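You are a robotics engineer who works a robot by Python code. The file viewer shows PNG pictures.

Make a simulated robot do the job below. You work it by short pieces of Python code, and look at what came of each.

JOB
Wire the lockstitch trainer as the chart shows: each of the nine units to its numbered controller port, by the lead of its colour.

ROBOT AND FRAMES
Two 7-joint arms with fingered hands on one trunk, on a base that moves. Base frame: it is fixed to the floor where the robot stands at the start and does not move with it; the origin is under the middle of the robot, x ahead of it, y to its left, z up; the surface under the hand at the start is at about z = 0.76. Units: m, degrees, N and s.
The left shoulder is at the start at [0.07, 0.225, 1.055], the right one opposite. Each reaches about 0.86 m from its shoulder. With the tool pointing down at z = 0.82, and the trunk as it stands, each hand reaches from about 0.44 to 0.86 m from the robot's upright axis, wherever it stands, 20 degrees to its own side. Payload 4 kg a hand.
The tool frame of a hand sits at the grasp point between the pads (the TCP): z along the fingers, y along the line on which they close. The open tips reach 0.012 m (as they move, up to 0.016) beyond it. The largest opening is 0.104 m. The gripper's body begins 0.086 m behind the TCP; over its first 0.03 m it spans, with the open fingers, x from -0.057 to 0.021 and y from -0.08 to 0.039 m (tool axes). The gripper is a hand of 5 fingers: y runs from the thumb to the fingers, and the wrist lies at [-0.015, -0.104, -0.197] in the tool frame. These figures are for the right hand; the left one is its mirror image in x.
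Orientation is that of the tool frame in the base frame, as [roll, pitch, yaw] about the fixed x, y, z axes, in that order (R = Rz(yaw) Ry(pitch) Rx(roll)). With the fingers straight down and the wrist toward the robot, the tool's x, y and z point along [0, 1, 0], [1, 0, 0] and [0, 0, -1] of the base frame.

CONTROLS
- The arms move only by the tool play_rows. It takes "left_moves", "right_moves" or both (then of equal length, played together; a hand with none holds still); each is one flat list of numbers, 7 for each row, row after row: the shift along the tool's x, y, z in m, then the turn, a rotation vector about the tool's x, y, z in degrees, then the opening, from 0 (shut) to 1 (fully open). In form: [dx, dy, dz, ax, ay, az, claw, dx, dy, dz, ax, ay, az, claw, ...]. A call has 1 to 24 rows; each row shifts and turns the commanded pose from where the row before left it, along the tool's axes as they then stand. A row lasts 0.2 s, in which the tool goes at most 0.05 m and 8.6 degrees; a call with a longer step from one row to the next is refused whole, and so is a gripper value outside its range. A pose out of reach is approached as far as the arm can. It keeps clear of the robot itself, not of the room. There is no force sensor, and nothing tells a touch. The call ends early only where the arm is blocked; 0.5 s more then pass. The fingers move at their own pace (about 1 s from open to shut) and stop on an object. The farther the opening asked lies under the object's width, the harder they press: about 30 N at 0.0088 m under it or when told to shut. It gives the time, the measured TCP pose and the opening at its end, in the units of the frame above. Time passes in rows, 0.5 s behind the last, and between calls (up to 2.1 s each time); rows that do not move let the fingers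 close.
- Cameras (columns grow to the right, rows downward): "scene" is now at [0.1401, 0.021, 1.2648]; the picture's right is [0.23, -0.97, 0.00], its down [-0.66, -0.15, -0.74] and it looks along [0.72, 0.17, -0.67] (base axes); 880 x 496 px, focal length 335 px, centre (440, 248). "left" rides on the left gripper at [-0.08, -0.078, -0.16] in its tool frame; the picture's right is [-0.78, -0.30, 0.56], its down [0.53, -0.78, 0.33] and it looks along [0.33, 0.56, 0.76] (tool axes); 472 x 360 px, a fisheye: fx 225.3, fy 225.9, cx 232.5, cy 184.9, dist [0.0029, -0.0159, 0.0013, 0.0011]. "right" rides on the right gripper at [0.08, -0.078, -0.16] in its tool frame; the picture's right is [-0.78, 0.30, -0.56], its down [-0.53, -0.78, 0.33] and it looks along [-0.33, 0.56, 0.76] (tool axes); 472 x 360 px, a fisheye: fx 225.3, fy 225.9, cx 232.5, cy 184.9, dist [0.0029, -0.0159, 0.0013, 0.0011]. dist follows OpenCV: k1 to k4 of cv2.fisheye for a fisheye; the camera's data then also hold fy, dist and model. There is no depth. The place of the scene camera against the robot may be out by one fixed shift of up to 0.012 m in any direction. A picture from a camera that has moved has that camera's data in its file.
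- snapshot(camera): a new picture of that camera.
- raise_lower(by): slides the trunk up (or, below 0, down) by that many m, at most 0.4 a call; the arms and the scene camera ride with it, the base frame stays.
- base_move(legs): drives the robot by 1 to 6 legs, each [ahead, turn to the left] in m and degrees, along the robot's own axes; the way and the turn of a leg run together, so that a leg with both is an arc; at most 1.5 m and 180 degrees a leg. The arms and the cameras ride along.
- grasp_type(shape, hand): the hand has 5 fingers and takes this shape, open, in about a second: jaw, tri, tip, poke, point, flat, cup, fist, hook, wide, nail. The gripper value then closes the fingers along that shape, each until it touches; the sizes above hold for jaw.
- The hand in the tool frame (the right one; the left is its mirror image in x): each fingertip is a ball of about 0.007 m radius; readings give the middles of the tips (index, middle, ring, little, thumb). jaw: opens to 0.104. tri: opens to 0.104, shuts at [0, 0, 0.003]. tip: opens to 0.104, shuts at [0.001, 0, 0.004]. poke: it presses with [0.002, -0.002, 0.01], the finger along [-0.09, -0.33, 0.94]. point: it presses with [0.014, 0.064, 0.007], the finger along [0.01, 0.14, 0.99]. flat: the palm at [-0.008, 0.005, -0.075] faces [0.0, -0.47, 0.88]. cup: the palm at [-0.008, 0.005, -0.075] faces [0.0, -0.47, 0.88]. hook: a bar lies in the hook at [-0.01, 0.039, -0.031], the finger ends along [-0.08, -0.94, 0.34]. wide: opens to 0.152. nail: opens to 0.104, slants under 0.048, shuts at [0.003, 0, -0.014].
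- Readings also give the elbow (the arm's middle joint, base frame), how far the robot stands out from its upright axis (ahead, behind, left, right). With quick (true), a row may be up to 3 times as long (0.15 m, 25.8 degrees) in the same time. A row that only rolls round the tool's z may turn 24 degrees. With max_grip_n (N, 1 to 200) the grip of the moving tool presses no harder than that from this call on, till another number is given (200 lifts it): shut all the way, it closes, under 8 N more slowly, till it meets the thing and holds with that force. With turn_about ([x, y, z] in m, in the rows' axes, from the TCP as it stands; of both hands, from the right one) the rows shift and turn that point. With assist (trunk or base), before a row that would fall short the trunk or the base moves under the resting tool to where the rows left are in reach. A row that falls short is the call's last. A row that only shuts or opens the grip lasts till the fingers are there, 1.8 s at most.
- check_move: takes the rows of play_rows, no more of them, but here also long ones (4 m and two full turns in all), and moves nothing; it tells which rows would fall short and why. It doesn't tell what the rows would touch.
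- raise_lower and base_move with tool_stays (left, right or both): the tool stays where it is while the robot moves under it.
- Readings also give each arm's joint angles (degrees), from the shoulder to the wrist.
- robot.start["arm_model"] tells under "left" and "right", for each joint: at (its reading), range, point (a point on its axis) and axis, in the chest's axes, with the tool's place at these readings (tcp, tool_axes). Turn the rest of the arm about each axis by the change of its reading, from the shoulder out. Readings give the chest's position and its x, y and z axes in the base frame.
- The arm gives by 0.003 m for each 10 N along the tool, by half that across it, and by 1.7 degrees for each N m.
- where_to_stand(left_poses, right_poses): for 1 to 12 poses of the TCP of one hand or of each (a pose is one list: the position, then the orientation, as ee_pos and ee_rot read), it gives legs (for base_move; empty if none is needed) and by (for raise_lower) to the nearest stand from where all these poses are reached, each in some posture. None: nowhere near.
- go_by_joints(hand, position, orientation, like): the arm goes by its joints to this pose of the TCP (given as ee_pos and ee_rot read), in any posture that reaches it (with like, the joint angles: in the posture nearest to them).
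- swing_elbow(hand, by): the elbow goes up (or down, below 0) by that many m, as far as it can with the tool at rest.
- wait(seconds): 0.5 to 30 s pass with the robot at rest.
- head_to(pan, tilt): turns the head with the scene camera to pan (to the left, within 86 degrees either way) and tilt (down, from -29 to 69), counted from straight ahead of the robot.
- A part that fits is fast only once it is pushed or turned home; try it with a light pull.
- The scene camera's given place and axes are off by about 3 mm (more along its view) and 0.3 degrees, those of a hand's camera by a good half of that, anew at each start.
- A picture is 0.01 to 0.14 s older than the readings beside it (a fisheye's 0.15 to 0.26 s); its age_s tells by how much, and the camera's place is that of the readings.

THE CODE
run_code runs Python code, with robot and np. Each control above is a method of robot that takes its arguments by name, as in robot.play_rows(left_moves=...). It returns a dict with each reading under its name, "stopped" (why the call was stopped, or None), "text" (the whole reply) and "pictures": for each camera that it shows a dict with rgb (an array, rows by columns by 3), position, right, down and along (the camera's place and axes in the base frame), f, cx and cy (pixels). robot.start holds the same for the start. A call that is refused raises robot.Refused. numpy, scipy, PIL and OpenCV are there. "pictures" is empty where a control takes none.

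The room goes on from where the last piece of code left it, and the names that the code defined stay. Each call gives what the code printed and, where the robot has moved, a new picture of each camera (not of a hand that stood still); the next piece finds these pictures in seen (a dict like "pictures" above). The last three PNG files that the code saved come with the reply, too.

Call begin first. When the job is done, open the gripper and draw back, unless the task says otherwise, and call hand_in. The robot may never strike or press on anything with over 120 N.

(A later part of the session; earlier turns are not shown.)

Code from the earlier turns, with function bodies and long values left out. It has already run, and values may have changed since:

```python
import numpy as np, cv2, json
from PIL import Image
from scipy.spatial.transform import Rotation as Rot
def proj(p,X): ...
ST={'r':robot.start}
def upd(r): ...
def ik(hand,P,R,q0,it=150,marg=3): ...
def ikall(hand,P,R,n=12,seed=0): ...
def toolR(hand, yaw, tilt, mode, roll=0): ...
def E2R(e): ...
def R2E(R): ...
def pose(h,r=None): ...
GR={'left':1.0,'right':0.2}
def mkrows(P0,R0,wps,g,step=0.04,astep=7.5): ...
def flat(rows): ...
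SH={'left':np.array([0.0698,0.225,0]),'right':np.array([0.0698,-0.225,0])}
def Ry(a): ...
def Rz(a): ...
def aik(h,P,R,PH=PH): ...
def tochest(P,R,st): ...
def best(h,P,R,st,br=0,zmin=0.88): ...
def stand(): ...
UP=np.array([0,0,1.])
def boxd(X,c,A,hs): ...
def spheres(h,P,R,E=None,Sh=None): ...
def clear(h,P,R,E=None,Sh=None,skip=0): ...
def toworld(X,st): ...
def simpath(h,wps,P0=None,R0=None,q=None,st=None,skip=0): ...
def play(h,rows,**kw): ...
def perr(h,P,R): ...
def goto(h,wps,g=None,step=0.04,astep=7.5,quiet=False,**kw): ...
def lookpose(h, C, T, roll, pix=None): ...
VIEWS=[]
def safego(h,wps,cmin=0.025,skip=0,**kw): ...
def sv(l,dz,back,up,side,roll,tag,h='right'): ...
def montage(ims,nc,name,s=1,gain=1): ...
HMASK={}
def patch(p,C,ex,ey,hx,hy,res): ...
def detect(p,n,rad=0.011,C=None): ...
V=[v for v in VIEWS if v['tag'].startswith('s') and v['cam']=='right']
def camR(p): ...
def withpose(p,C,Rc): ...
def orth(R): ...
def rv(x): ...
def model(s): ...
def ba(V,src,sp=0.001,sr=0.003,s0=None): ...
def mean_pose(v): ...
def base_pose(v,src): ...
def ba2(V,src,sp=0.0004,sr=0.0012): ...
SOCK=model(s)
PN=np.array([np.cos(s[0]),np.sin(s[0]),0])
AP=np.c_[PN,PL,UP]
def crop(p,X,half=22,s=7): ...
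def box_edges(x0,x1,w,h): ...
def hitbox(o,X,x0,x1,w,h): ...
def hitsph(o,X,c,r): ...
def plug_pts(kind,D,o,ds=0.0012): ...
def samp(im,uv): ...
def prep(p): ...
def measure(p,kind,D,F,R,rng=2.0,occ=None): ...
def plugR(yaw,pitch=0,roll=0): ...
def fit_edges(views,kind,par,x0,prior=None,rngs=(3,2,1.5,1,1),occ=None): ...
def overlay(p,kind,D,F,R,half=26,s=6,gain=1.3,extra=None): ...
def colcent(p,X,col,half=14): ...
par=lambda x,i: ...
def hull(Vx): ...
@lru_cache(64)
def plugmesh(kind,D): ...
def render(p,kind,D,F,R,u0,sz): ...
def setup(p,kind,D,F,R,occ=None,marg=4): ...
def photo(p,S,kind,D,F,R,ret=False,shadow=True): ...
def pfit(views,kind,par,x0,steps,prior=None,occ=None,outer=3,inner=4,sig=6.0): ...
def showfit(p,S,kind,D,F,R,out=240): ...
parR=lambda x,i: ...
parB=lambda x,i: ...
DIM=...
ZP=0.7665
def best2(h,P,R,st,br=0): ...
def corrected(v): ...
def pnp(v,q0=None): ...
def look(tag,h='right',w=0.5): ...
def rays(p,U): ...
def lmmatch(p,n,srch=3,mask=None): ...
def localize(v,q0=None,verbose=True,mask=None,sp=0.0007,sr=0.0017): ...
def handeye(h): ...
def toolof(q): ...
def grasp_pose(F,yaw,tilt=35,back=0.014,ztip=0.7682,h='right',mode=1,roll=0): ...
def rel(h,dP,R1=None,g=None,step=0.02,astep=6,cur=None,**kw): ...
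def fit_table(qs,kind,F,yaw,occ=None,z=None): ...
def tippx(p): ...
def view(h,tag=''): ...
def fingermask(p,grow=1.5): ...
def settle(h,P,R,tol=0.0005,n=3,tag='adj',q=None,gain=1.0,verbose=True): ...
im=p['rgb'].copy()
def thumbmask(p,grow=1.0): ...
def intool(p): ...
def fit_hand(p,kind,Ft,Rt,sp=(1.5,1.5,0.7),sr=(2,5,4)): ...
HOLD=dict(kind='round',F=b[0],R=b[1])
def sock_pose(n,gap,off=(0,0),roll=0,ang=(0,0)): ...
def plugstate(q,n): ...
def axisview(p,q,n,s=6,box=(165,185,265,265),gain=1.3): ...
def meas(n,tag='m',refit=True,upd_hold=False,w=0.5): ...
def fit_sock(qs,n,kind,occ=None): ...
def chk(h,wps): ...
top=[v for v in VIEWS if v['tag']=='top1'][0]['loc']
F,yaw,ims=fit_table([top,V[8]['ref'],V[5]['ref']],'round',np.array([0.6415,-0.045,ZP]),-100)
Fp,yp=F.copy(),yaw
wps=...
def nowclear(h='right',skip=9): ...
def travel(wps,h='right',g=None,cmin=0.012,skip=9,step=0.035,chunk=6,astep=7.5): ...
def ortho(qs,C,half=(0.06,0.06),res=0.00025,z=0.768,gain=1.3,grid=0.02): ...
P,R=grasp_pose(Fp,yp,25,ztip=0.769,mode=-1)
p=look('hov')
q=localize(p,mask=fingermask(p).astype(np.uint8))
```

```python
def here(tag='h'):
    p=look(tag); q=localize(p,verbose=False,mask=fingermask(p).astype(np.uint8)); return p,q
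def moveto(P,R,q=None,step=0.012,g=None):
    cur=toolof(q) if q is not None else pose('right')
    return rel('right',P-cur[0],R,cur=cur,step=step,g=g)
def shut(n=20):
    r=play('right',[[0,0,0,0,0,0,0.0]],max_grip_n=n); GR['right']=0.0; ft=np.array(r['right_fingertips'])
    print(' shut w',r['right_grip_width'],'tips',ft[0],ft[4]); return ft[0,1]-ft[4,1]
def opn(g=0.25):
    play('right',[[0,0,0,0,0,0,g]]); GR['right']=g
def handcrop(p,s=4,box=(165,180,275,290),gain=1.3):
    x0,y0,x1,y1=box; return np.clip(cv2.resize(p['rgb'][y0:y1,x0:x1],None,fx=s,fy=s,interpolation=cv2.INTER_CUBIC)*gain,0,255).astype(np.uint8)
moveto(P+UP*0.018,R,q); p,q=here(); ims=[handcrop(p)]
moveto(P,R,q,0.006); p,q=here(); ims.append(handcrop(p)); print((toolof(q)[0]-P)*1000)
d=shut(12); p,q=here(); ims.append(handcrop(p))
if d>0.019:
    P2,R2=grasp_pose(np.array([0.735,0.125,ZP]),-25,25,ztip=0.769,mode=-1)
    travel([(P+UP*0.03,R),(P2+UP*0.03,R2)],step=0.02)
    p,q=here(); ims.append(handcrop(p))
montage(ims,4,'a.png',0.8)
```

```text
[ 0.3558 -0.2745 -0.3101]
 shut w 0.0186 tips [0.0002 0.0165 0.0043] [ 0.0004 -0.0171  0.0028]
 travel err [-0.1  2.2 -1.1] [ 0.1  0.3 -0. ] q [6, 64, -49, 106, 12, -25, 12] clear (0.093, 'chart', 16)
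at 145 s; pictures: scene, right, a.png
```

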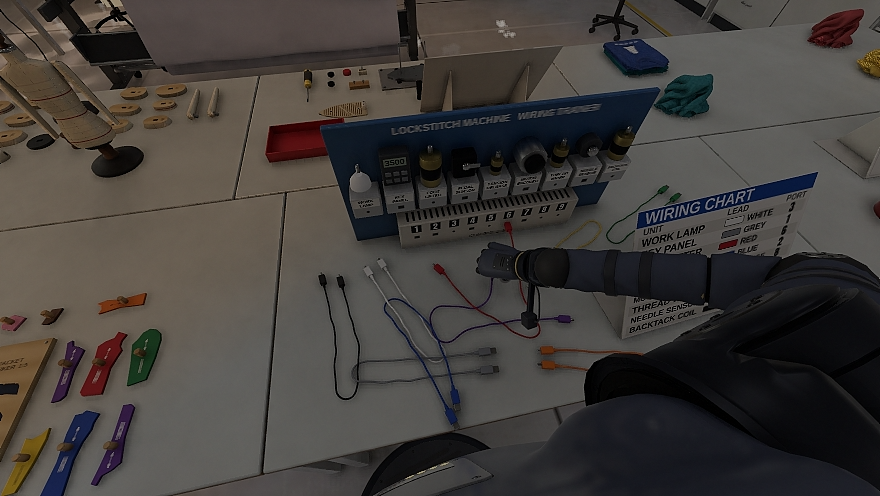

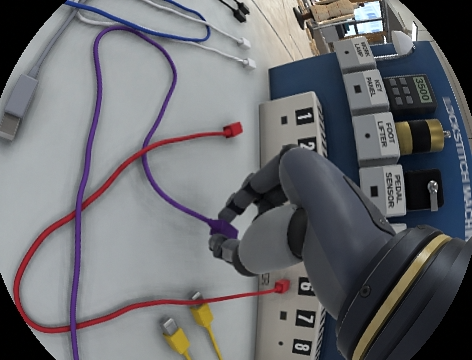

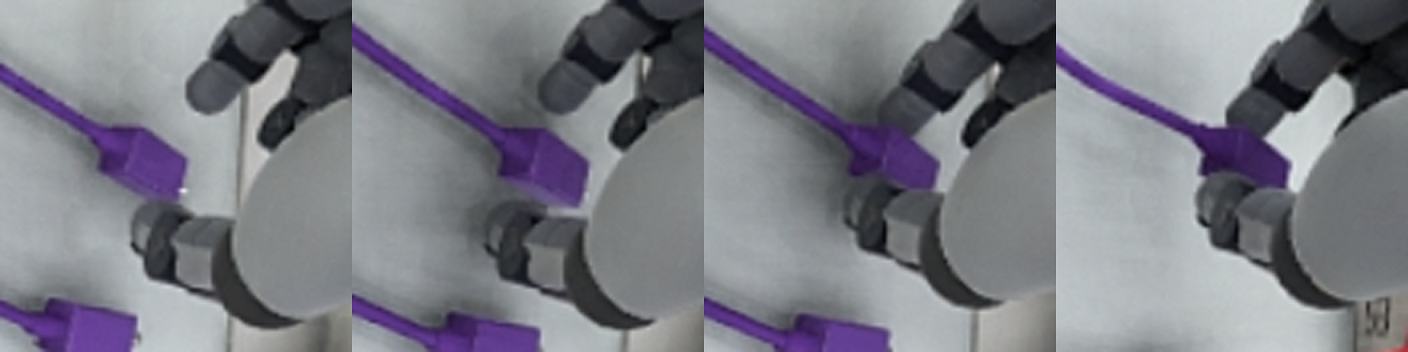

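```python
moveto(P2+UP*0.0005,R2,q,0.008); opn(0.3)
rel('right',UP*0.05,step=0.017)
p,q=here('pv1'); qs=[q]
travel([(np.array([0.68,0.08,0.83]),toolR('right',100,0,1))]); p,q=here('pv2'); qs.append(q)
travel([(np.array([0.67,0.10,0.82]),toolR('right',45,20,1))]); p,q=here('pv3'); qs.append(q)
travel([(np.array([0.67,0.13,0.81]),toolR('right',-5,35,1))]); p,q=here('pv4'); qs.append(q)
montage([ortho([q],[0.72,0.13],(0.045,0.045)) for q in qs],4,'a.png')
```

```text
travel err [-0.7 -1.4 -1.5] [-0.  -0.4  0.2] q [-19, 66, -22, 117, 10, -45, 66] clear (0.11, 'chart', 11)
 travel err [1.  0.7 0.6] [-0.2 -0.1 -0.4] q [-24, 33, -10, 119, -14, -70, 102] clear (0.1, 'table', 9)
 travel err [-1.8  0.2 -0.9] [0.1 0.2 0.1] q [-12, 10, -18, 106, -44, -95, 142] clear (0.07, 'table', 9)
at 158 s; pictures: scene, right, a.png
```

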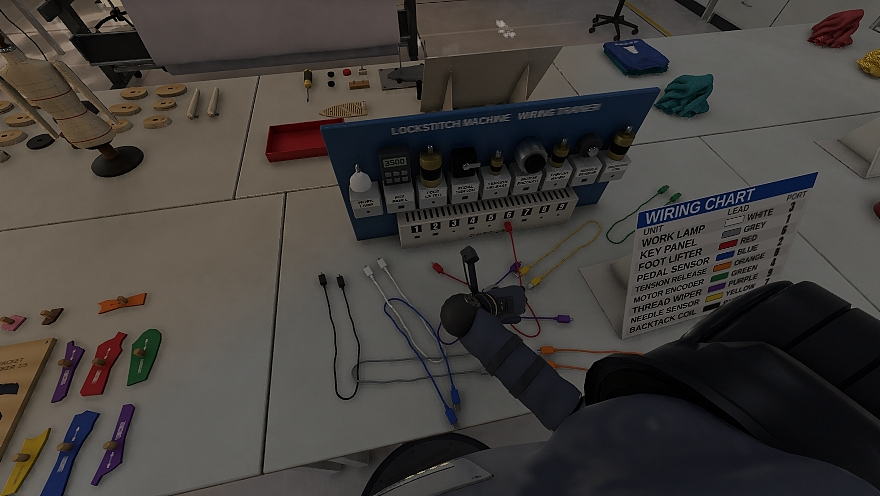

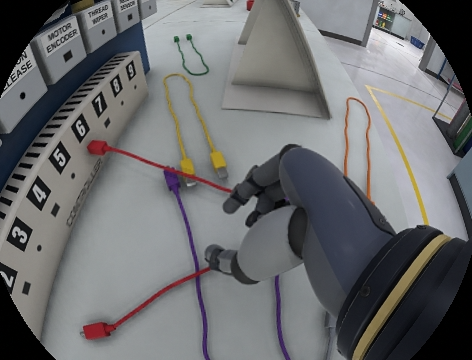

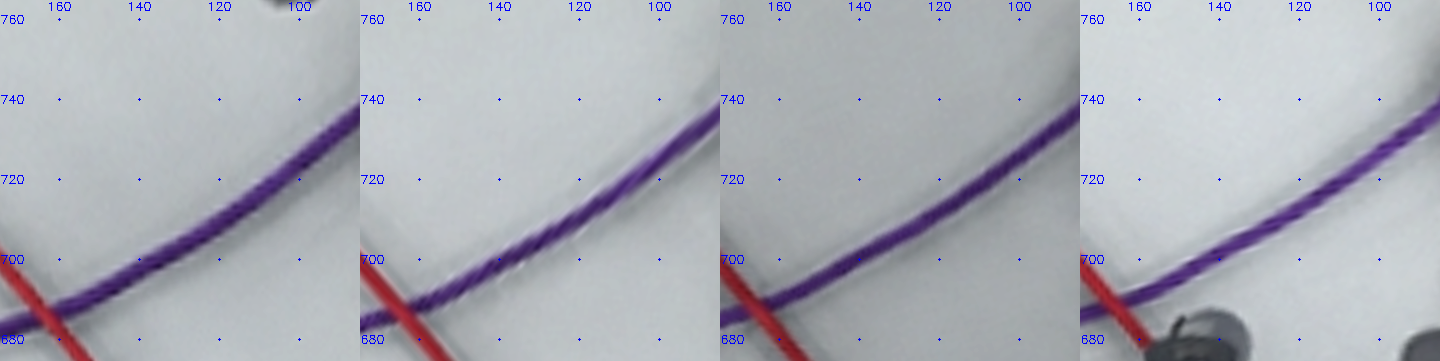

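```python
montage([ortho([q],[0.745,0.055],(0.045,0.045)) for q in qs],4,'a.png')
DIM['big']=DIM['round'].copy()
def fit_dims(vs,kind,F,yaw,d0=(26,15,13),z=ZP,occ=None):
    par=lambda x,i:(np.r_[x[4:7],DIM[kind][3:]],x[:3]/1000,plugR(x[3]))
    x,sd,rms,Ss=pfit(vs,kind,par,[F[0]*1000,F[1]*1000,z*1000,yaw,*d0],[.2]*3+[.5]+[.2]*3,outer=4,occ=occ); print(np.round(x,1),np.round(sd,2),rms)
    return x,[showfit(p,S,kind,*par(x,0)) for p,S in zip(vs,Ss)]
vv=[top,V[5]['ref'],V[6]['ref'],V[7]['ref'],V[9]['ref']]
x,ims=fit_dims(vv,'round',Fp,yp,(26,18,15),0.768); montage(ims,5,'b.png')
```

```text
[ 644.3  -49.8  766.1 -107.7   26.2   14.2   11.9] [0.09 0.38 0.47 0.24 0.23 0.16 0.31] 1.0
at 158 s; pictures: a.png, b.png
```

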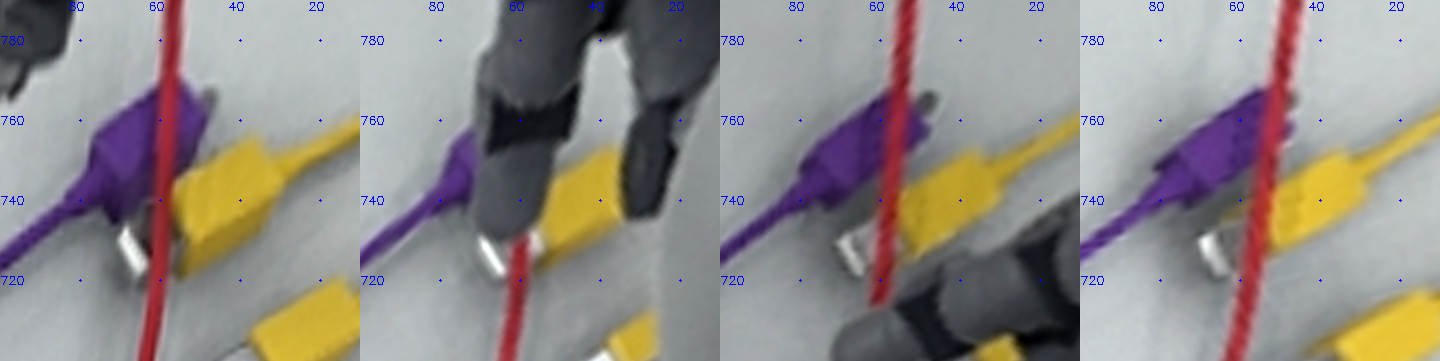

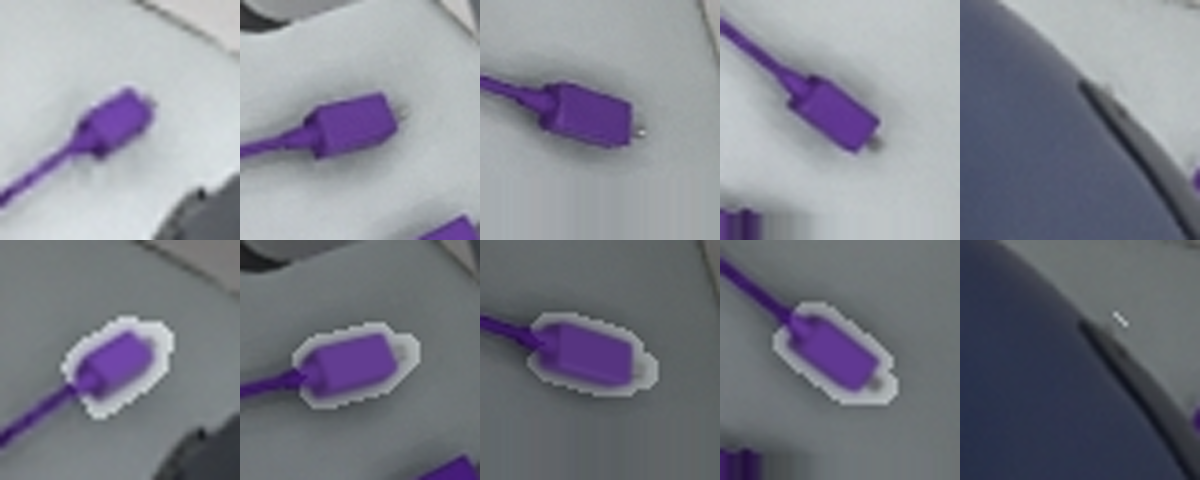

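```python
Image.fromarray(ortho(qs,[0.68,0.08],(0.2,0.27),0.00045,grid=0.05)).save('a.png')
Fy,yy_,ims=fit_table(qs[1:],'rect',np.array([0.6975,0.036,ZP]),122); montage(ims,4,'b.png',0.7)
```

```text
plug [697.4  36.2 120.5] sd [0.15 0.13 0.36] rms 1.07
at 158 s; pictures: a.png, b.png
```

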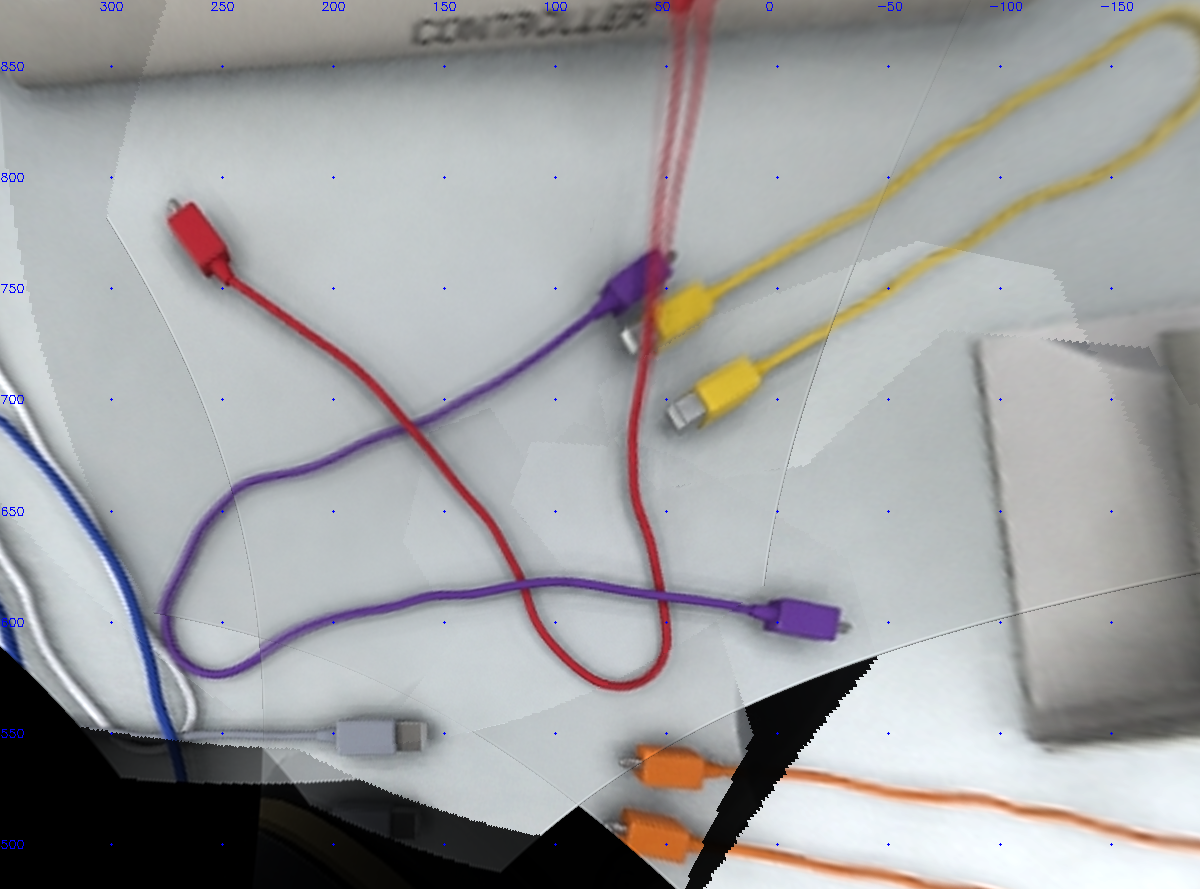

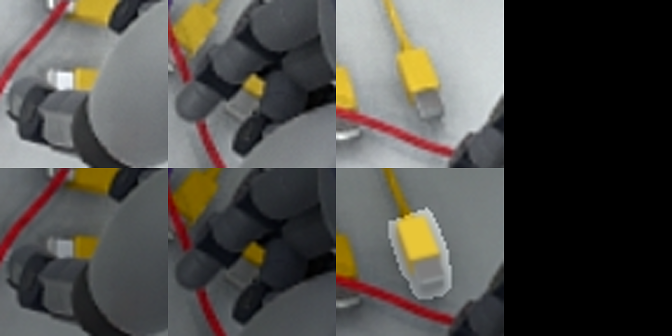

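```python
def shut(n=20):
    play('right',[[0,0,0,0,0,0,0.0]],max_grip_n=n); GR['right']=0.0; r=upd(robot.wait(seconds=0.6)); ft=np.array(r['right_fingertips'])
    print(' shut w',r['right_grip_width'],'tips',ft[0],ft[4]); return ft[0,1]-ft[4,1]
P,R=grasp_pose(Fy,yy_,-10,ztip=0.769)
travel([(np.array([0.67,0.10,0.83]),toolR('right',60,10,1)),(P+UP*0.02,R)],g=0.25)
p,q=here(); ims=[handcrop(p)]
moveto(P,R,q,0.007); p,q=here(); ims.append(handcrop(p)); print((toolof(q)[0]-P)*1000)
d=shut(20); p,q=here(); ims.append(handcrop(p))
if d>0.019:
    P2,R2=grasp_pose(np.array([0.665,0.118,ZP]),105,-10,ztip=0.769)
    travel([(P+UP*0.013,R),(P2+UP*0.013,R2)],step=0.013)
    p,q=here(); ims.append(handcrop(p))
    moveto(P2+UP*0.0005,R2,q,0.006); p,q=here(); ims.append(handcrop(p))
montage(ims,5,'a.png',0.7)
```

```text
travel err [1.8 0.1 0.7] [ 0.2  0.1 -0.1] q [-9, 73, -37, 103, 10, -26, 52] clear (0.049, 'chart', 12)
[-0.8098 -0.5366  0.1724]
 shut w 0.0091 tips [0.0014 0.0118 0.0042] [ 0.0009 -0.0115  0.0031]
 travel err [-0.4  0.4  0.5] [-0.4 -0.1  0.3] q [-9, 56, -35, 113, -2, -54, 60] clear (0.087, 'table', 10)
at 174 s; pictures: scene, right, a.png
```

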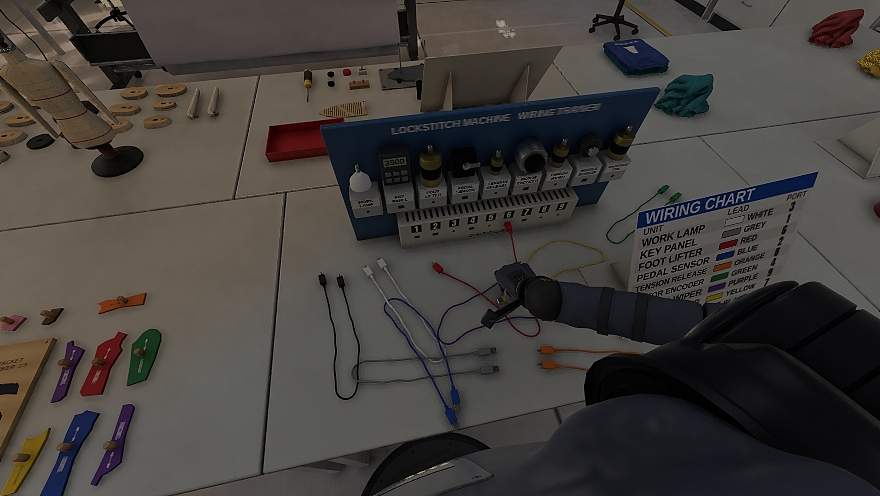

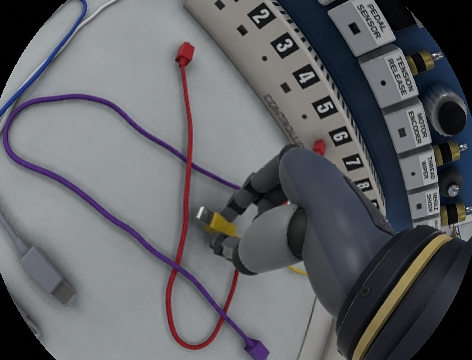

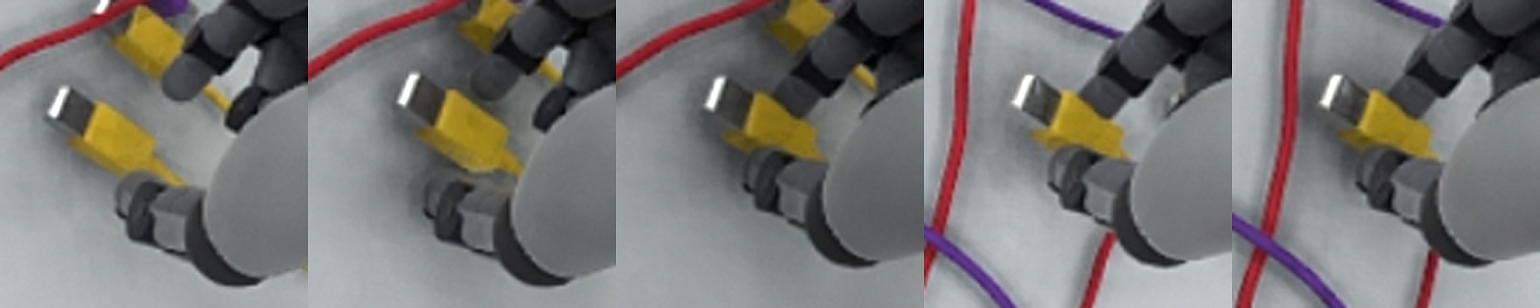

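```python
def hover(F,yaw,tilt=35,via=(),g=0.25):
    P,R=grasp_pose(F,yaw,tilt,ztip=0.769); a=plugR(yaw)[:,0]
    travel(list(via)+[(P+UP*0.028-a*0.03,R)],g=g)
    return here('hov')
def findplug(p,q,kind,F,yaw,roll=0,srch=0.006,ysr=(0,),z=None):
    """coarse grid by residual, then the fine fit"""
    occ=fingermask(p); z=ZP if z is None else z; F=np.r_[F[:2],z]
    S=setup(q,kind,DIM[kind],F,plugR(yaw,0,roll),occ,5+srch*1000); b=[]
    S['sh']=[np.zeros((S['sz'],)*2,np.float32)]*2
    for dx in np.arange(-srch,srch+1e-6,0.003):
        for dy in np.arange(-srch,srch+1e-6,0.003):
            for da in ysr:
                r=photo(q,S,kind,DIM[kind],F+[dx,dy,0],plugR(yaw+da,0,roll)); b.append((r@r,dx,dy,da))
    _,dx,dy,da=min(b)
    par=lambda x,i:(DIM[kind],np.r_[x[:2]/1000,z],plugR(x[2],0,roll))
    x,sd,rms,Ss=pfit([q],kind,par,[(F[0]+dx)*1000,(F[1]+dy)*1000,yaw+da],[.2,.2,.5],occ=[occ])
    print(' plug',np.round(x,1),'sd',np.round(sd,2),'rms',rms)
    return par(x,0)[1],x[2],showfit(q,Ss[0],kind,*par(x,0))
opn(0.17); opn(0.25); rel('right',UP*0.035,step=0.012)
p,q=hover(np.array([0.665,0.118,ZP]),105,33)
F,yaw,im=findplug(p,q,'rect',np.array([0.665,0.118,ZP]),105,ysr=(-10,0,10))
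Image.fromarray(np.hstack([ortho([q],F,(0.06,0.06))[:480,:480],im])).save('a.png')
```

```text
Traceback (most recent call last):
  File "code47", line 21, in <module>
    p,q=hover(np.array([0.665,0.118,ZP]),105,33)
        ~~~~~^^^^^^^^^^^^^^^^^^^^^^^^^^^^^^^^^^^
  File "code47", line 4, in hover
    travel(list(via)+[(P+UP*0.028-a*0.03,R)],g=g)
    ~~~~~~^^^^^^^^^^^^^^^^^^^^^^^^^^^^^^^^^^^^^^^
  File "code41", line 6, in travel
    if not s['ok'] or s['clear'][0]<cmin: raise RuntimeError('path: %s'%s)
                                          ^^^^^^^^^^^^^^^^^^^^^^^^^^^^^^^^
RuntimeError: path: {'ok': np.False_, 'margin': 29, 'jump': 57, 'clear': (-0.005, 'chart', 12), 'q': array([-26.,  56.,  -6.,  93., 106., -24., -22.])}
at 177 s; pictures: scene, right
```

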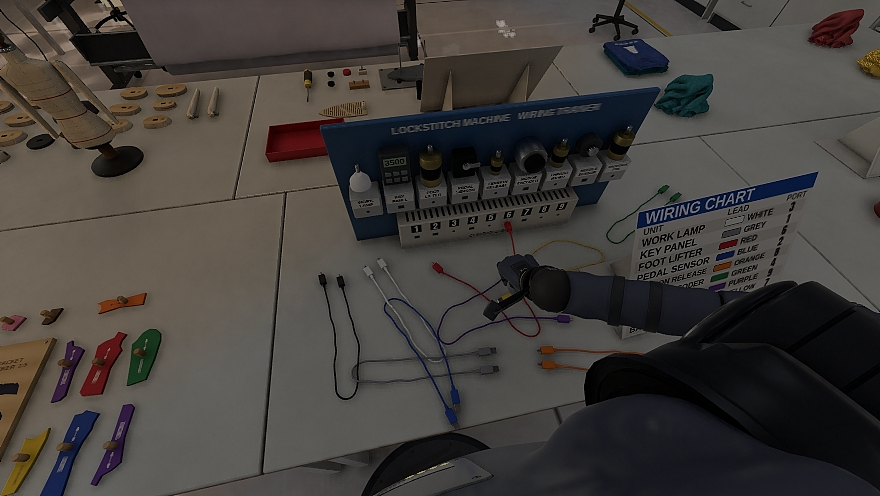

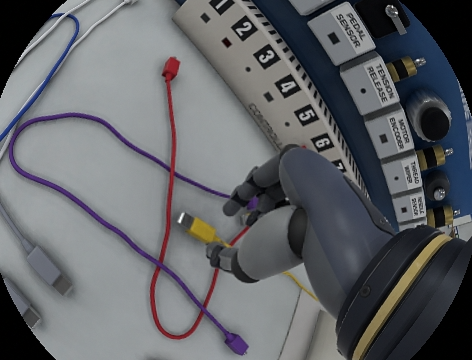

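```python
p,q=here('hov')
F,yaw,im=findplug(p,q,'rect',np.array([0.665,0.118,ZP]),105,ysr=(-10,0,10))
Image.fromarray(np.hstack([ortho([q],F,(0.06,0.06))[:480,:480],im])).save('a.png')
for tilt in (30,33):
    P,R=grasp_pose(F,yaw,tilt,ztip=0.769); print(tilt,simpath('right',[(P+UP*0.025,R),(P,R)],skip=9)); chk('right',[(P+UP*0.025,R),(P,R)])
```

```text
plug [665.3 117.7 108. ] sd [0.06 0.04 0.18] rms 1.32
30 {'ok': np.True_, 'margin': 29, 'jump': 22, 'clear': (0.02, 'chart', 12), 'q': array([  8.,  71., -62.,  92.,  23.,   6.,  76.])}
check: every row is in reach
right 
33 {'ok': np.True_, 'margin': 29, 'jump': 19, 'clear': (0.011, 'chart', 12), 'q': array([ 14.,  71., -71.,  89.,  30.,  11.,  72.])}
check: every row is in reach
right
at 177 s; pictures: scene, a.png
```

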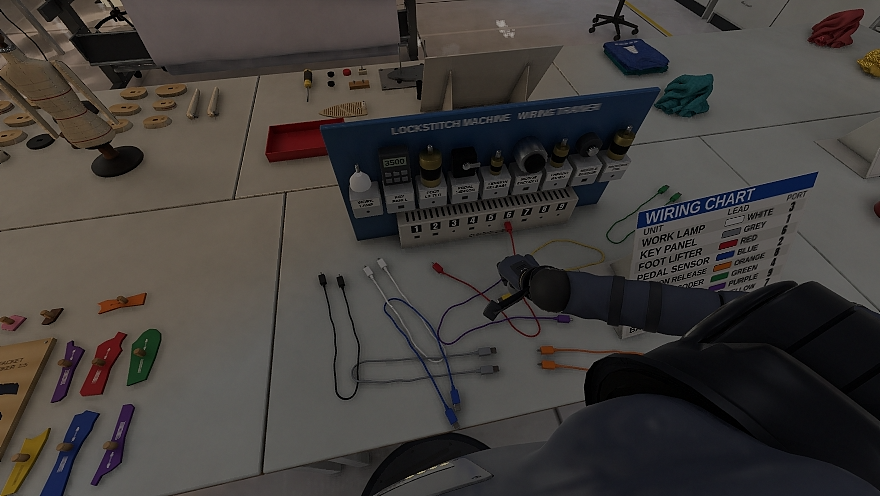

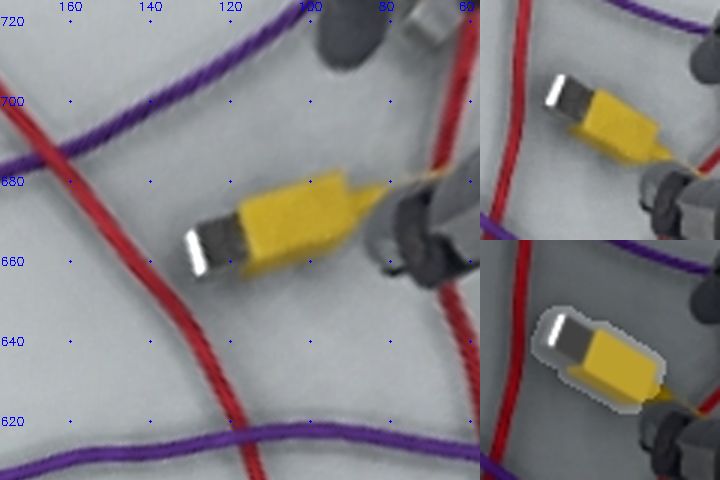

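```python
def grab(kind,F,yaw,tilt,q=None,force=20,roll=0,ztip=0.769,lift=0.035,z=None):
    P,R=grasp_pose(F,yaw,tilt,ztip=ztip); z=ZP if z is None else z
    travel([(P+UP*0.014,R)],step=0.02,chunk=3,cmin=0.012); p,q=here()
    moveto(P,R,q,0.007); p,q=here('down')
    F,yaw,im0=findplug(p,q,kind,F,yaw,roll,srch=0.0,z=z); P,R=grasp_pose(F,yaw,tilt,ztip=ztip)
    e=P-toolof(q)[0]; print(' off',np.round(-e*1000,1))
    if np.linalg.norm(e[:2])>0.0012 or e[2]<-0.0015 or abs(Rot.from_matrix(R@toolof(q)[1].T).magnitude())>0.04:
        moveto(P,R,q); p,q=here('down'); print(' off',np.round((toolof(q)[0]-P)*1000,1))
    if toolof(q)[0][2]-P[2]>0.0028: print('HIGH'); montage([handcrop(p,5)],1,'a.png'); return None
    d=shut(force); p,q=here('closed'); Pt,Rt=toolof(q)
    par=lambda x,i:(DIM[kind],np.r_[x[:2]/1000,z],plugR(x[2],0,roll))
    x,sd,rms,Ss=pfit([q],kind,par,[F[0]*1000,F[1]*1000,yaw],[.2,.2,.5],occ=[thumbmask(p)],prior=lambda x:(x-[F[0]*1000,F[1]*1000,yaw])/[3,3,3])
    im1=showfit(q,Ss[0],kind,*par(x,0)); _,F1,R1=par(x,0); print(' closed',np.round(x,1),rms,'tcp z off',round((Pt[2]-P[2])*1000,1))
    HOLD.update(kind=kind,F=Rt.T@(F1-Pt),R=Rt.T@R1)
    rel('right',UP*lift,step=0.009); p,q=here('lift')
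    c=fit_hand(p,kind,HOLD['F'],HOLD['R']); HOLD.update(F=c[0],R=c[1]); print(' hold F',np.round(c[0]*1000,1))
    Image.fromarray(np.hstack([im0,im1,c[2]])).save('a.png'); return p,q
o=grab('rect',F,yaw,31)
```

```text
travel err [ 0.2  1.3 -0. ] [-0.2 -0.1 -0.1] q [15, 74, -71, 94, 41, 7, 61] clear (0.021, 'chart', 12)
 plug [665.8 117.8 107.7] sd [0.06 0.09 0.21] rms 1.81
 off [-1.   0.3  0.3]
 shut w 0.0113 tips [0.0009 0.0118 0.0037] [ 0.0007 -0.0131  0.0032]
 closed [665.1 116.9 109.9] 2.32 tcp z off 0.2
 in hand d [ 0.2 -1.1 -2.3 -0.6  2.8 -1.8] sd [0.1 0.2 0.5 1.1 0.6 0.3] rms 2.49
 hold F [ 8.4  1.  14.9]
at 187 s; pictures: scene, right, a.png
```

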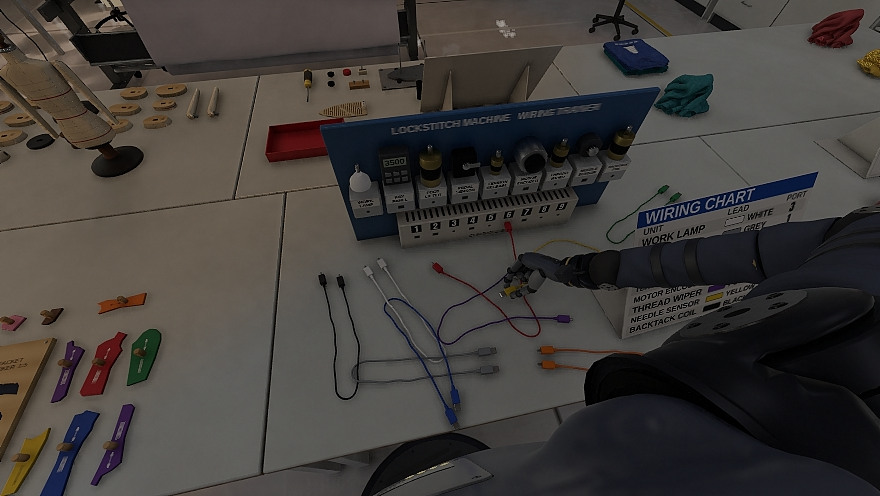

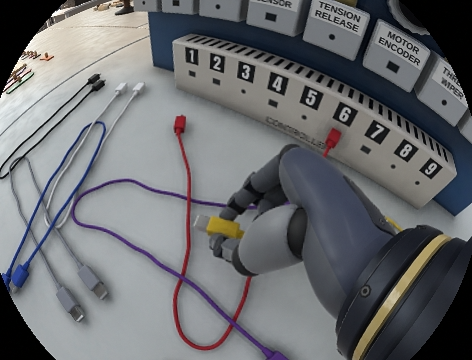

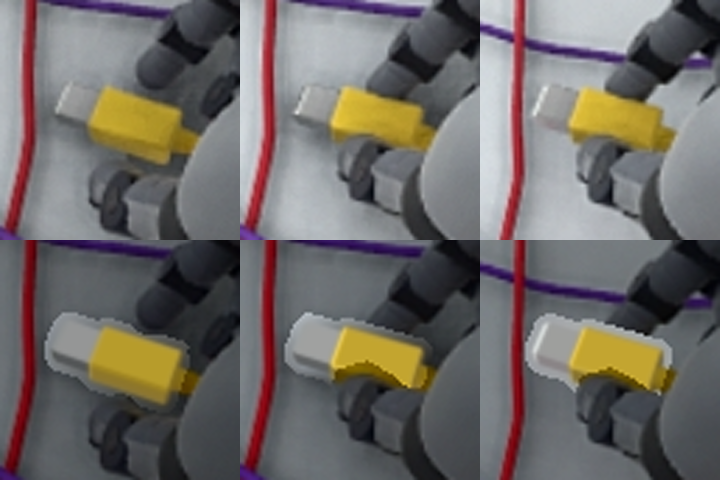

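```python
def scene_view():
    v=view('scene','sc'); q0=withpose(v,np.array(v['position'])+SCO[:3],rv(SCO[3:])@orth(camR(v)))
    return localize(v,q0,sp=0.003,sr=0.004)
SCO=np.zeros(6)
qs_=scene_view(); SCO=SCO+qs_['dx']; qs_=scene_view()
pl=VIEWS[-3]; pc=[v for v in VIEWS if v['tag']=='closed'][-1]; ql=pl['loc']
Pt,Rt=toolof(pc['loc']); F0t=Rt.T@(np.array([0.6651,0.1169,ZP])-Pt); R0t=Rt.T@plugR(109.9)
Pl,Rl=toolof(ql)
par=lambda x,i:(DIM['rect'],Pl+Rl@(F0t+R0t@x[:3]/1000),Rl@R0t@rv(np.radians(x[3:])))
for vs_,oc in (([ql,qs_],[thumbmask(pl),np.zeros((496,880),bool)]),([qs_],None)):
    x,sd,rms,Ss=pfit(vs_,'rect',par,np.zeros(6),[.3,.3,.3,1,1,1],occ=oc,prior=lambda x:x/[2,2,2,2,3,3]); print(np.round(x,1),np.round(sd,1),rms)
    if len(vs_)==2: ims=[showfit(p,S,'rect',*par(x,0)) for p,S in zip(vs_,Ss)]
Image.fromarray(np.hstack(ims)).save('a.png')
```

```text
loc sc n 30 shift [ 0.  -5.1  1.4] [-0.22 -0.06 -0.09] sd [0.87 0.97 0.73] res 0.04
 loc sc n 30 shift [-0.1 -0.2  0. ] [ 0.01 -0.    0.01] sd [0.86 0.96 0.72] res 0.03
[-0.2 -0.6 -0.8  0.4  1.2 -0.9] [0.1 0.1 0.3 1.  0.6 0.3] 2.45
[-0.8 -0.1 -0.3 -0.1  5.2  1.2] [0.5 0.4 1.1 1.8 1.9 1.1] 2.12
at 187 s; pictures: a.png
```

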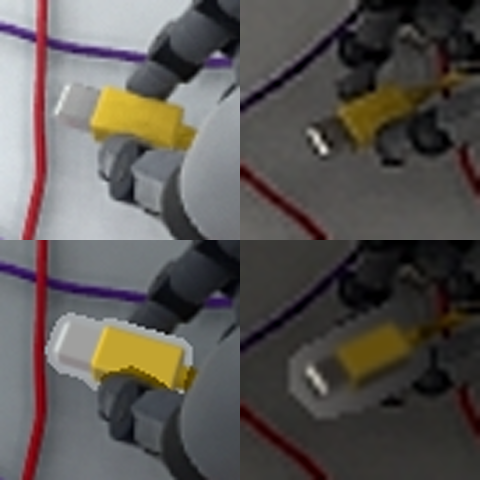

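```python
_fit_hand=fit_hand
def fit_hand(p,kind,Ft,Rt,sp=None,sr=None): return _fit_hand(p,kind,Ft,Rt,(1.5,1.0,0.12),(0.6,0.6,3))
c=fit_hand(pl,'rect',F0t,R0t); HOLD.update(F=c[0],R=c[1]); print(c[0]*1000)
def plug_at(F,yaw,pitch=0,roll=0):
    R=plugR(yaw,pitch,roll)@HOLD['R'].T; return np.array(F)-R@HOLD['F'],R
def approach(n,via=(),gap0=0.05,dz=0.012,roll=0):
    P1,R1=sock_pose(n,gap0,roll=roll); P2,R2=sock_pose(n,0.015,roll=roll); wps=list(via)+[(P1+UP*dz,R1),(P2,R2)]
    travel(wps,step=0.025,cmin=0.006)
    p,q=here('pre'); c=fit_hand(p,HOLD['kind'],HOLD['F'],HOLD['R']); HOLD.update(F=c[0],R=c[1]); plugstate(q,n)
    Image.fromarray(np.hstack([axisview(p,q,n,4,(160,170,280,290)),c[2]])).save('a.png'); return p,q
via=[plug_at([0.69,0.12,0.825],80),plug_at([0.75,0.05,0.83],35)]
chk('right',via+[sock_pose('p7',0.05),sock_pose('p7',0.0)]); print(simpath('right',via+[sock_pose('p7',0.05),sock_pose('p7',-0.013)],skip=9))
p,q=approach('p7',via)
```

```text
in hand d [-0.1 -0.3 -0.1  0.1  0.6 -1.2] sd [0.1 0.1 0.1 0.5 0.4 0.3] rms 2.55
[ 9.592  -0.0618 12.4104]
check: every row is in reach
right 
{'ok': np.True_, 'margin': 26, 'jump': 37, 'clear': (0.005, 'units', 13), 'q': array([ 10.,   6.,  15.,  81., -37., -66., 107.])}
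 travel err [-0.8 -1.4  1.2] [-0.2 -0.2 -0.1] q [4, 12, 8, 87, -31, -72, 114] clear (0.035, 'units', 13)
 in hand d [ 1.5  0.4 -0.   0.2  0.3 -1. ] sd [0.1 0.1 0.1 0.5 0.5 0.4] rms 2.5
 tip in/left/up [-14.1  -2.7   1.4] yaw/pitch/roll [-1.2  0.2 -0. ]
at 192 s; pictures: scene, right, a.png
```

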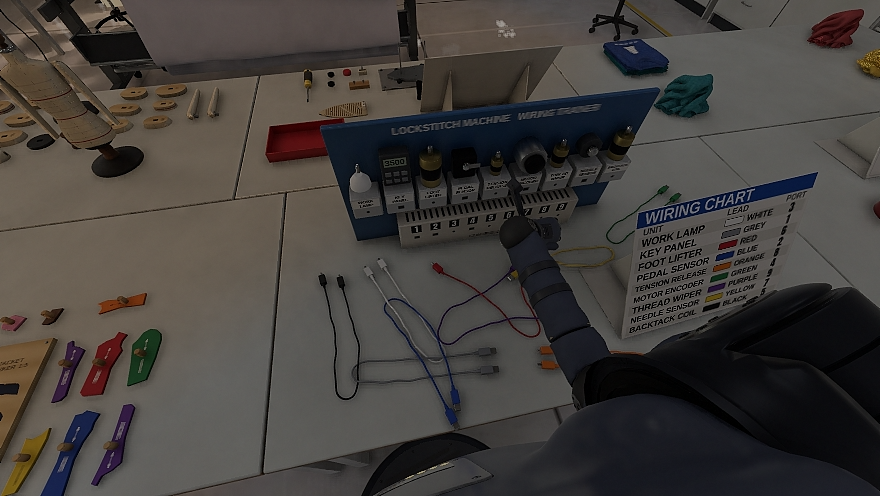

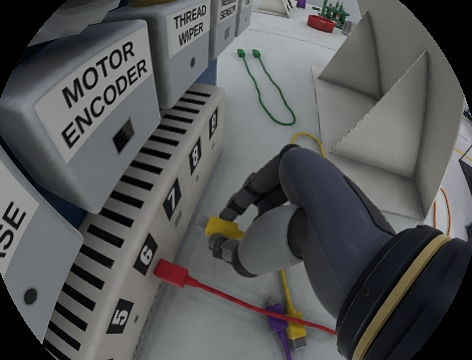

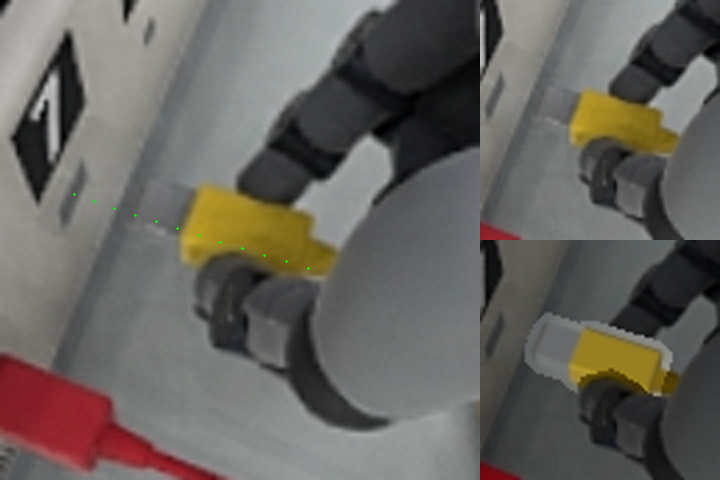

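```python
def meas2(n,w=0):
    p=look('m','right',w); q=localize(p,verbose=False,mask=fingermask(p).astype(np.uint8))
    kind=HOLD['kind']; qt=intool(p); Ft,Rt=HOLD['F'],HOLD['R']; piv=np.array([-0.014,0,0.002])
    def par(x,i):
        R=Rt@rv(np.radians([0,0,x[2]])); return DIM[kind],Ft+Rt@(piv+np.r_[x[:2],0]/1000)-R@piv,R
    x,sd,rms,Ss=pfit([qt],kind,par,np.zeros(3),[.2,.2,.6],prior=lambda x:x/[2,1,3],occ=[thumbmask(p)],outer=2)
    P,R=toolof(q); NL=DIM[kind][3]/1000; _,F1,R1=par(x,0)
    e0=AP.T@(P+R@(Ft+Rt[:,0]*NL)-SOCK[n])*1000; e1=AP.T@(P+R@(F1+R1[:,0]*NL)-SOCK[n])*1000
    return p,q,e0,e1,x,rms
def push(n,q,off=(0,0),roll=0,over=7.0):
    NL=DIM[HOLD['kind']][3]
    q=settle('right',*sock_pose(n,0.0035,off,roll),q=q,tol=0.0007,n=3,verbose=False,gain=0.9); e,a=plugstate(q,n); c=e[0]; ims=[axisview(VIEWS[-1],q,n,3)]; last=c; ok=False
    for k in range(14):
        st=3.5 if c<NL else 2.5
        rel('right',PN*st/1000,step=0.0015); c+=st
        p,q,e0,e1,x,rms=meas2(n); ims.append(axisview(p,q,n,3))
        print('  cmd %.1f hand %s plug %s slip %s'%(c,np.round(e0,1),np.round(e1,1),np.round(x,1)))
        if e1[0]<3.0 and c>7.0: print('BLOCKED at face'); break
        if e1[0]>NL-1.5 and c-e1[0]>5 and e1[0]-last<0.8: ok=True; break
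        if c-e1[0]>over+2 or x[0]<-3.5: print('STALL'); break
        last=e1[0]
    HOLD['c']=c; HOLD['e']=e1[0]
    montage(ims[:1]+ims[1:][-4:],5,'a.png'); return ok
print(push('p7',q))
```

```text
tip in/left/up [-3.1 -0.3 -0.4] yaw/pitch/roll [-0.2  0.2 -0. ]
  cmd 0.4 hand [-0.8  0.7 -0.6] plug [-0.1  0.9 -0.6] slip [ 0.7 -0.1  0.6]
  cmd 3.9 hand [ 2.3 -0.1 -1. ] plug [ 2.9 -0.6 -1. ] slip [ 0.6 -0.2 -0.7]
  cmd 7.4 hand [ 5.2 -0.3 -0.3] plug [ 5.2 -0.9 -0.3] slip [ 0.  -0.7  0.1]
  cmd 10.9 hand [ 8.1 -0.5 -0.1] plug [ 6.9 -0.6 -0.1] slip [-1.2 -0.7  1.2]
  cmd 14.4 hand [ 9.9 -0.9 -0.1] plug [ 7.8 -0.6 -0.1] slip [-2.2 -0.7  2.1]
  cmd 16.9 hand [11.1 -1.2 -0.3] plug [ 9.5 -1.  -0.3] slip [-1.5 -1.1  2.9]
  cmd 19.4 hand [12.  -1.5 -0.7] plug [10.2 -1.5 -0.7] slip [-1.8 -1.2  2.6]
STALL
False
at 200 s; pictures: scene, right, a.png
```

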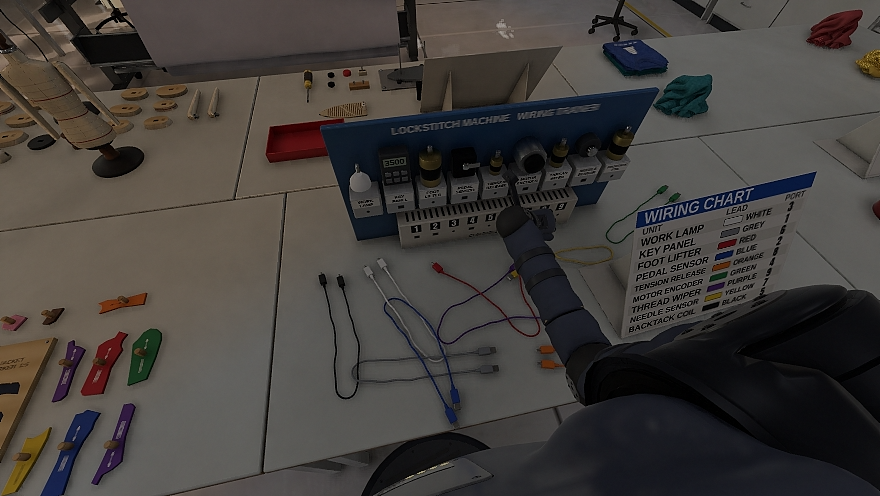

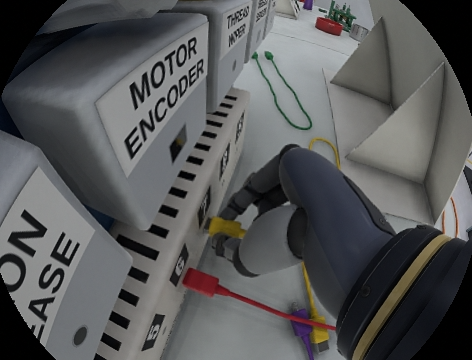

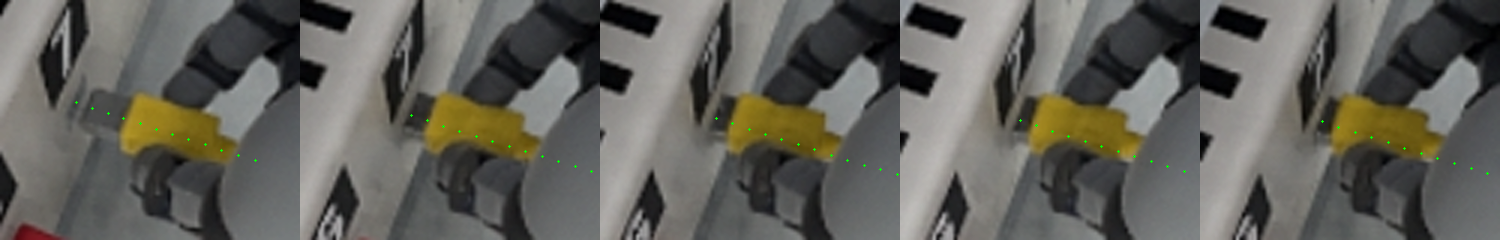

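```python
for v in VIEWS[-8:]:
    if 'loc' in v: plugstate(v['loc'],'p7'); print('    ',v['tips'][0],v['tips'][4], np.round(AP.T@(v['ee'][0]-toolof(v['loc'])[0])*1000,1))
```

```text
tip in/left/up [-3.1 -0.3 -0.4] yaw/pitch/roll [-0.2  0.2 -0. ]
     [0.0008, 0.0111, 0.0046] [0.0006, -0.0129, 0.0036] [0.  0.4 1.3]
 tip in/left/up [-0.8  0.7 -0.6] yaw/pitch/roll [-0.2  0.2 -0. ]
     [0.0008, 0.0111, 0.0046] [0.0006, -0.0129, 0.0036] [1.1 0.5 0.4]
 tip in/left/up [ 2.3 -0.1 -1. ] yaw/pitch/roll [-0.2  0.2 -0. ]
     [0.0008, 0.0111, 0.0046] [0.0006, -0.0129, 0.0036] [0.7 0.9 1.4]
 tip in/left/up [ 5.2 -0.3 -0.3] yaw/pitch/roll [-0.3  0.3 -0.1]
     [0.0008, 0.0111, 0.0046] [0.0004, -0.0122, 0.0019] [-0.6 -0.1 -0.8]
 tip in/left/up [ 8.1 -0.5 -0.1] yaw/pitch/roll [-0.3  0.2 -0.1]
     [0.0008, 0.0111, 0.0046] [0.0004, -0.0122, 0.0019] [ 1.4  0.6 -0.1]
 tip in/left/up [ 9.9 -0.9 -0.1] yaw/pitch/roll [-0.4  0.4 -0.1]
     [0.0008, 0.0111, 0.0046] [-0.0006, -0.0127, 0.0022] [ 0.4 -0.5 -0.5]
 tip in/left/up [11.1 -1.2 -0.3] yaw/pitch/roll [-0.4  0.5 -0.1]
     [0.0008, 0.0121, 0.0044] [-0.0006, -0.0127, 0.0022] [ 0.9  1.2 -1. ]
 tip in/left/up [12.  -1.5 -0.7] yaw/pitch/roll [-0.4  0.5 -0. ]
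     [0.0008, 0.0121, 0.0044] [-0.0006, -0.0127, 0.0022] [0.1 0.9 1.4]
at 200 s; pictures: none, as the robot has not moved
```

```python
ims=[]
def step(n,d,**kw):
    rel('right',AP@np.array(d)/1000,step=0.0015,**kw); HOLD['c']+=d[0]
    p,q,e0,e1,x,rms=meas2(n); print('  cmd %.1f hand %s plug %s slip %s'%(HOLD['c'],np.round(e0,1),np.round(e1,1),np.round(x,1))); ims.append(axisview(p,q,n,3)); return e0,e1
step('p7',[0,2,0.5],max_grip_n=28)
for k in range(3):
    e0,e1=step('p7',[2,0,0])
    if e1[0]>12.5: break
montage(ims,4,'a.png')
```

```text
cmd 19.4 hand [12.4 -1.1 -0.2] plug [10.1 -0.8 -0.2] slip [-2.3 -1.2  3.2]
  cmd 21.4 hand [13.7 -0.8 -0.2] plug [10.8 -0.8 -0.2] slip [-3.  -1.   2.1]
  cmd 23.4 hand [15.9 -0.6 -0.2] plug [13.5  0.4 -0.2] slip [-2.3 -0.6  3.3]
at 202 s; pictures: scene, right, a.png
```

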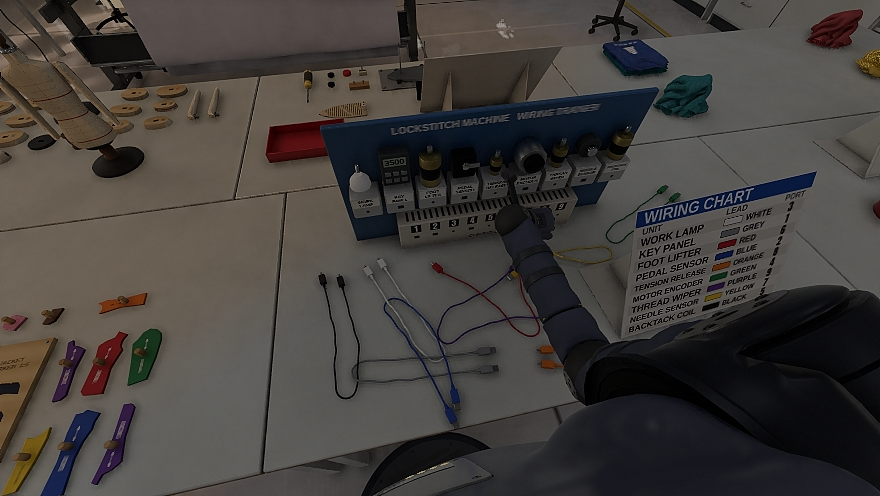

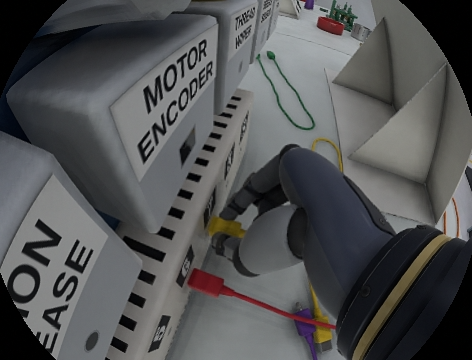

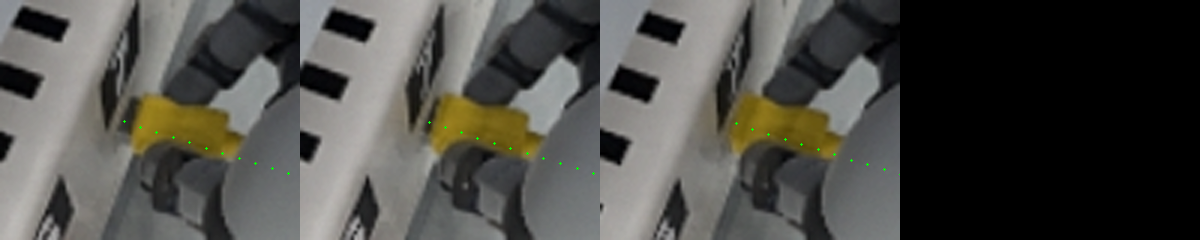

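```python
ims=[]
step('p7',[2,0,0]); step('p7',[-6,0,0]); step('p7',[-4,0,0]); e0,e1=step('p7',[-3,0,0])
montage(ims,4,'a.png')
```

```text
cmd 25.4 hand [16.8 -0.  -0.6] plug [14.6  1.1 -0.6] slip [-2.2 -0.4  3.2]
  cmd 19.4 hand [17.1  0.3 -0.4] plug [14.7  2.  -0.3] slip [-2.3 -0.3  4.1]
  cmd 15.4 hand [16.2  0.5 -0.4] plug [14.   1.1 -0.4] slip [-2.2 -0.5  2.2]
  cmd 12.4 hand [15.6  0.8 -0.3] plug [13.9  0.2 -0.3] slip [-1.7 -0.9  0.5]
at 205 s; pictures: scene, left, a.png
```

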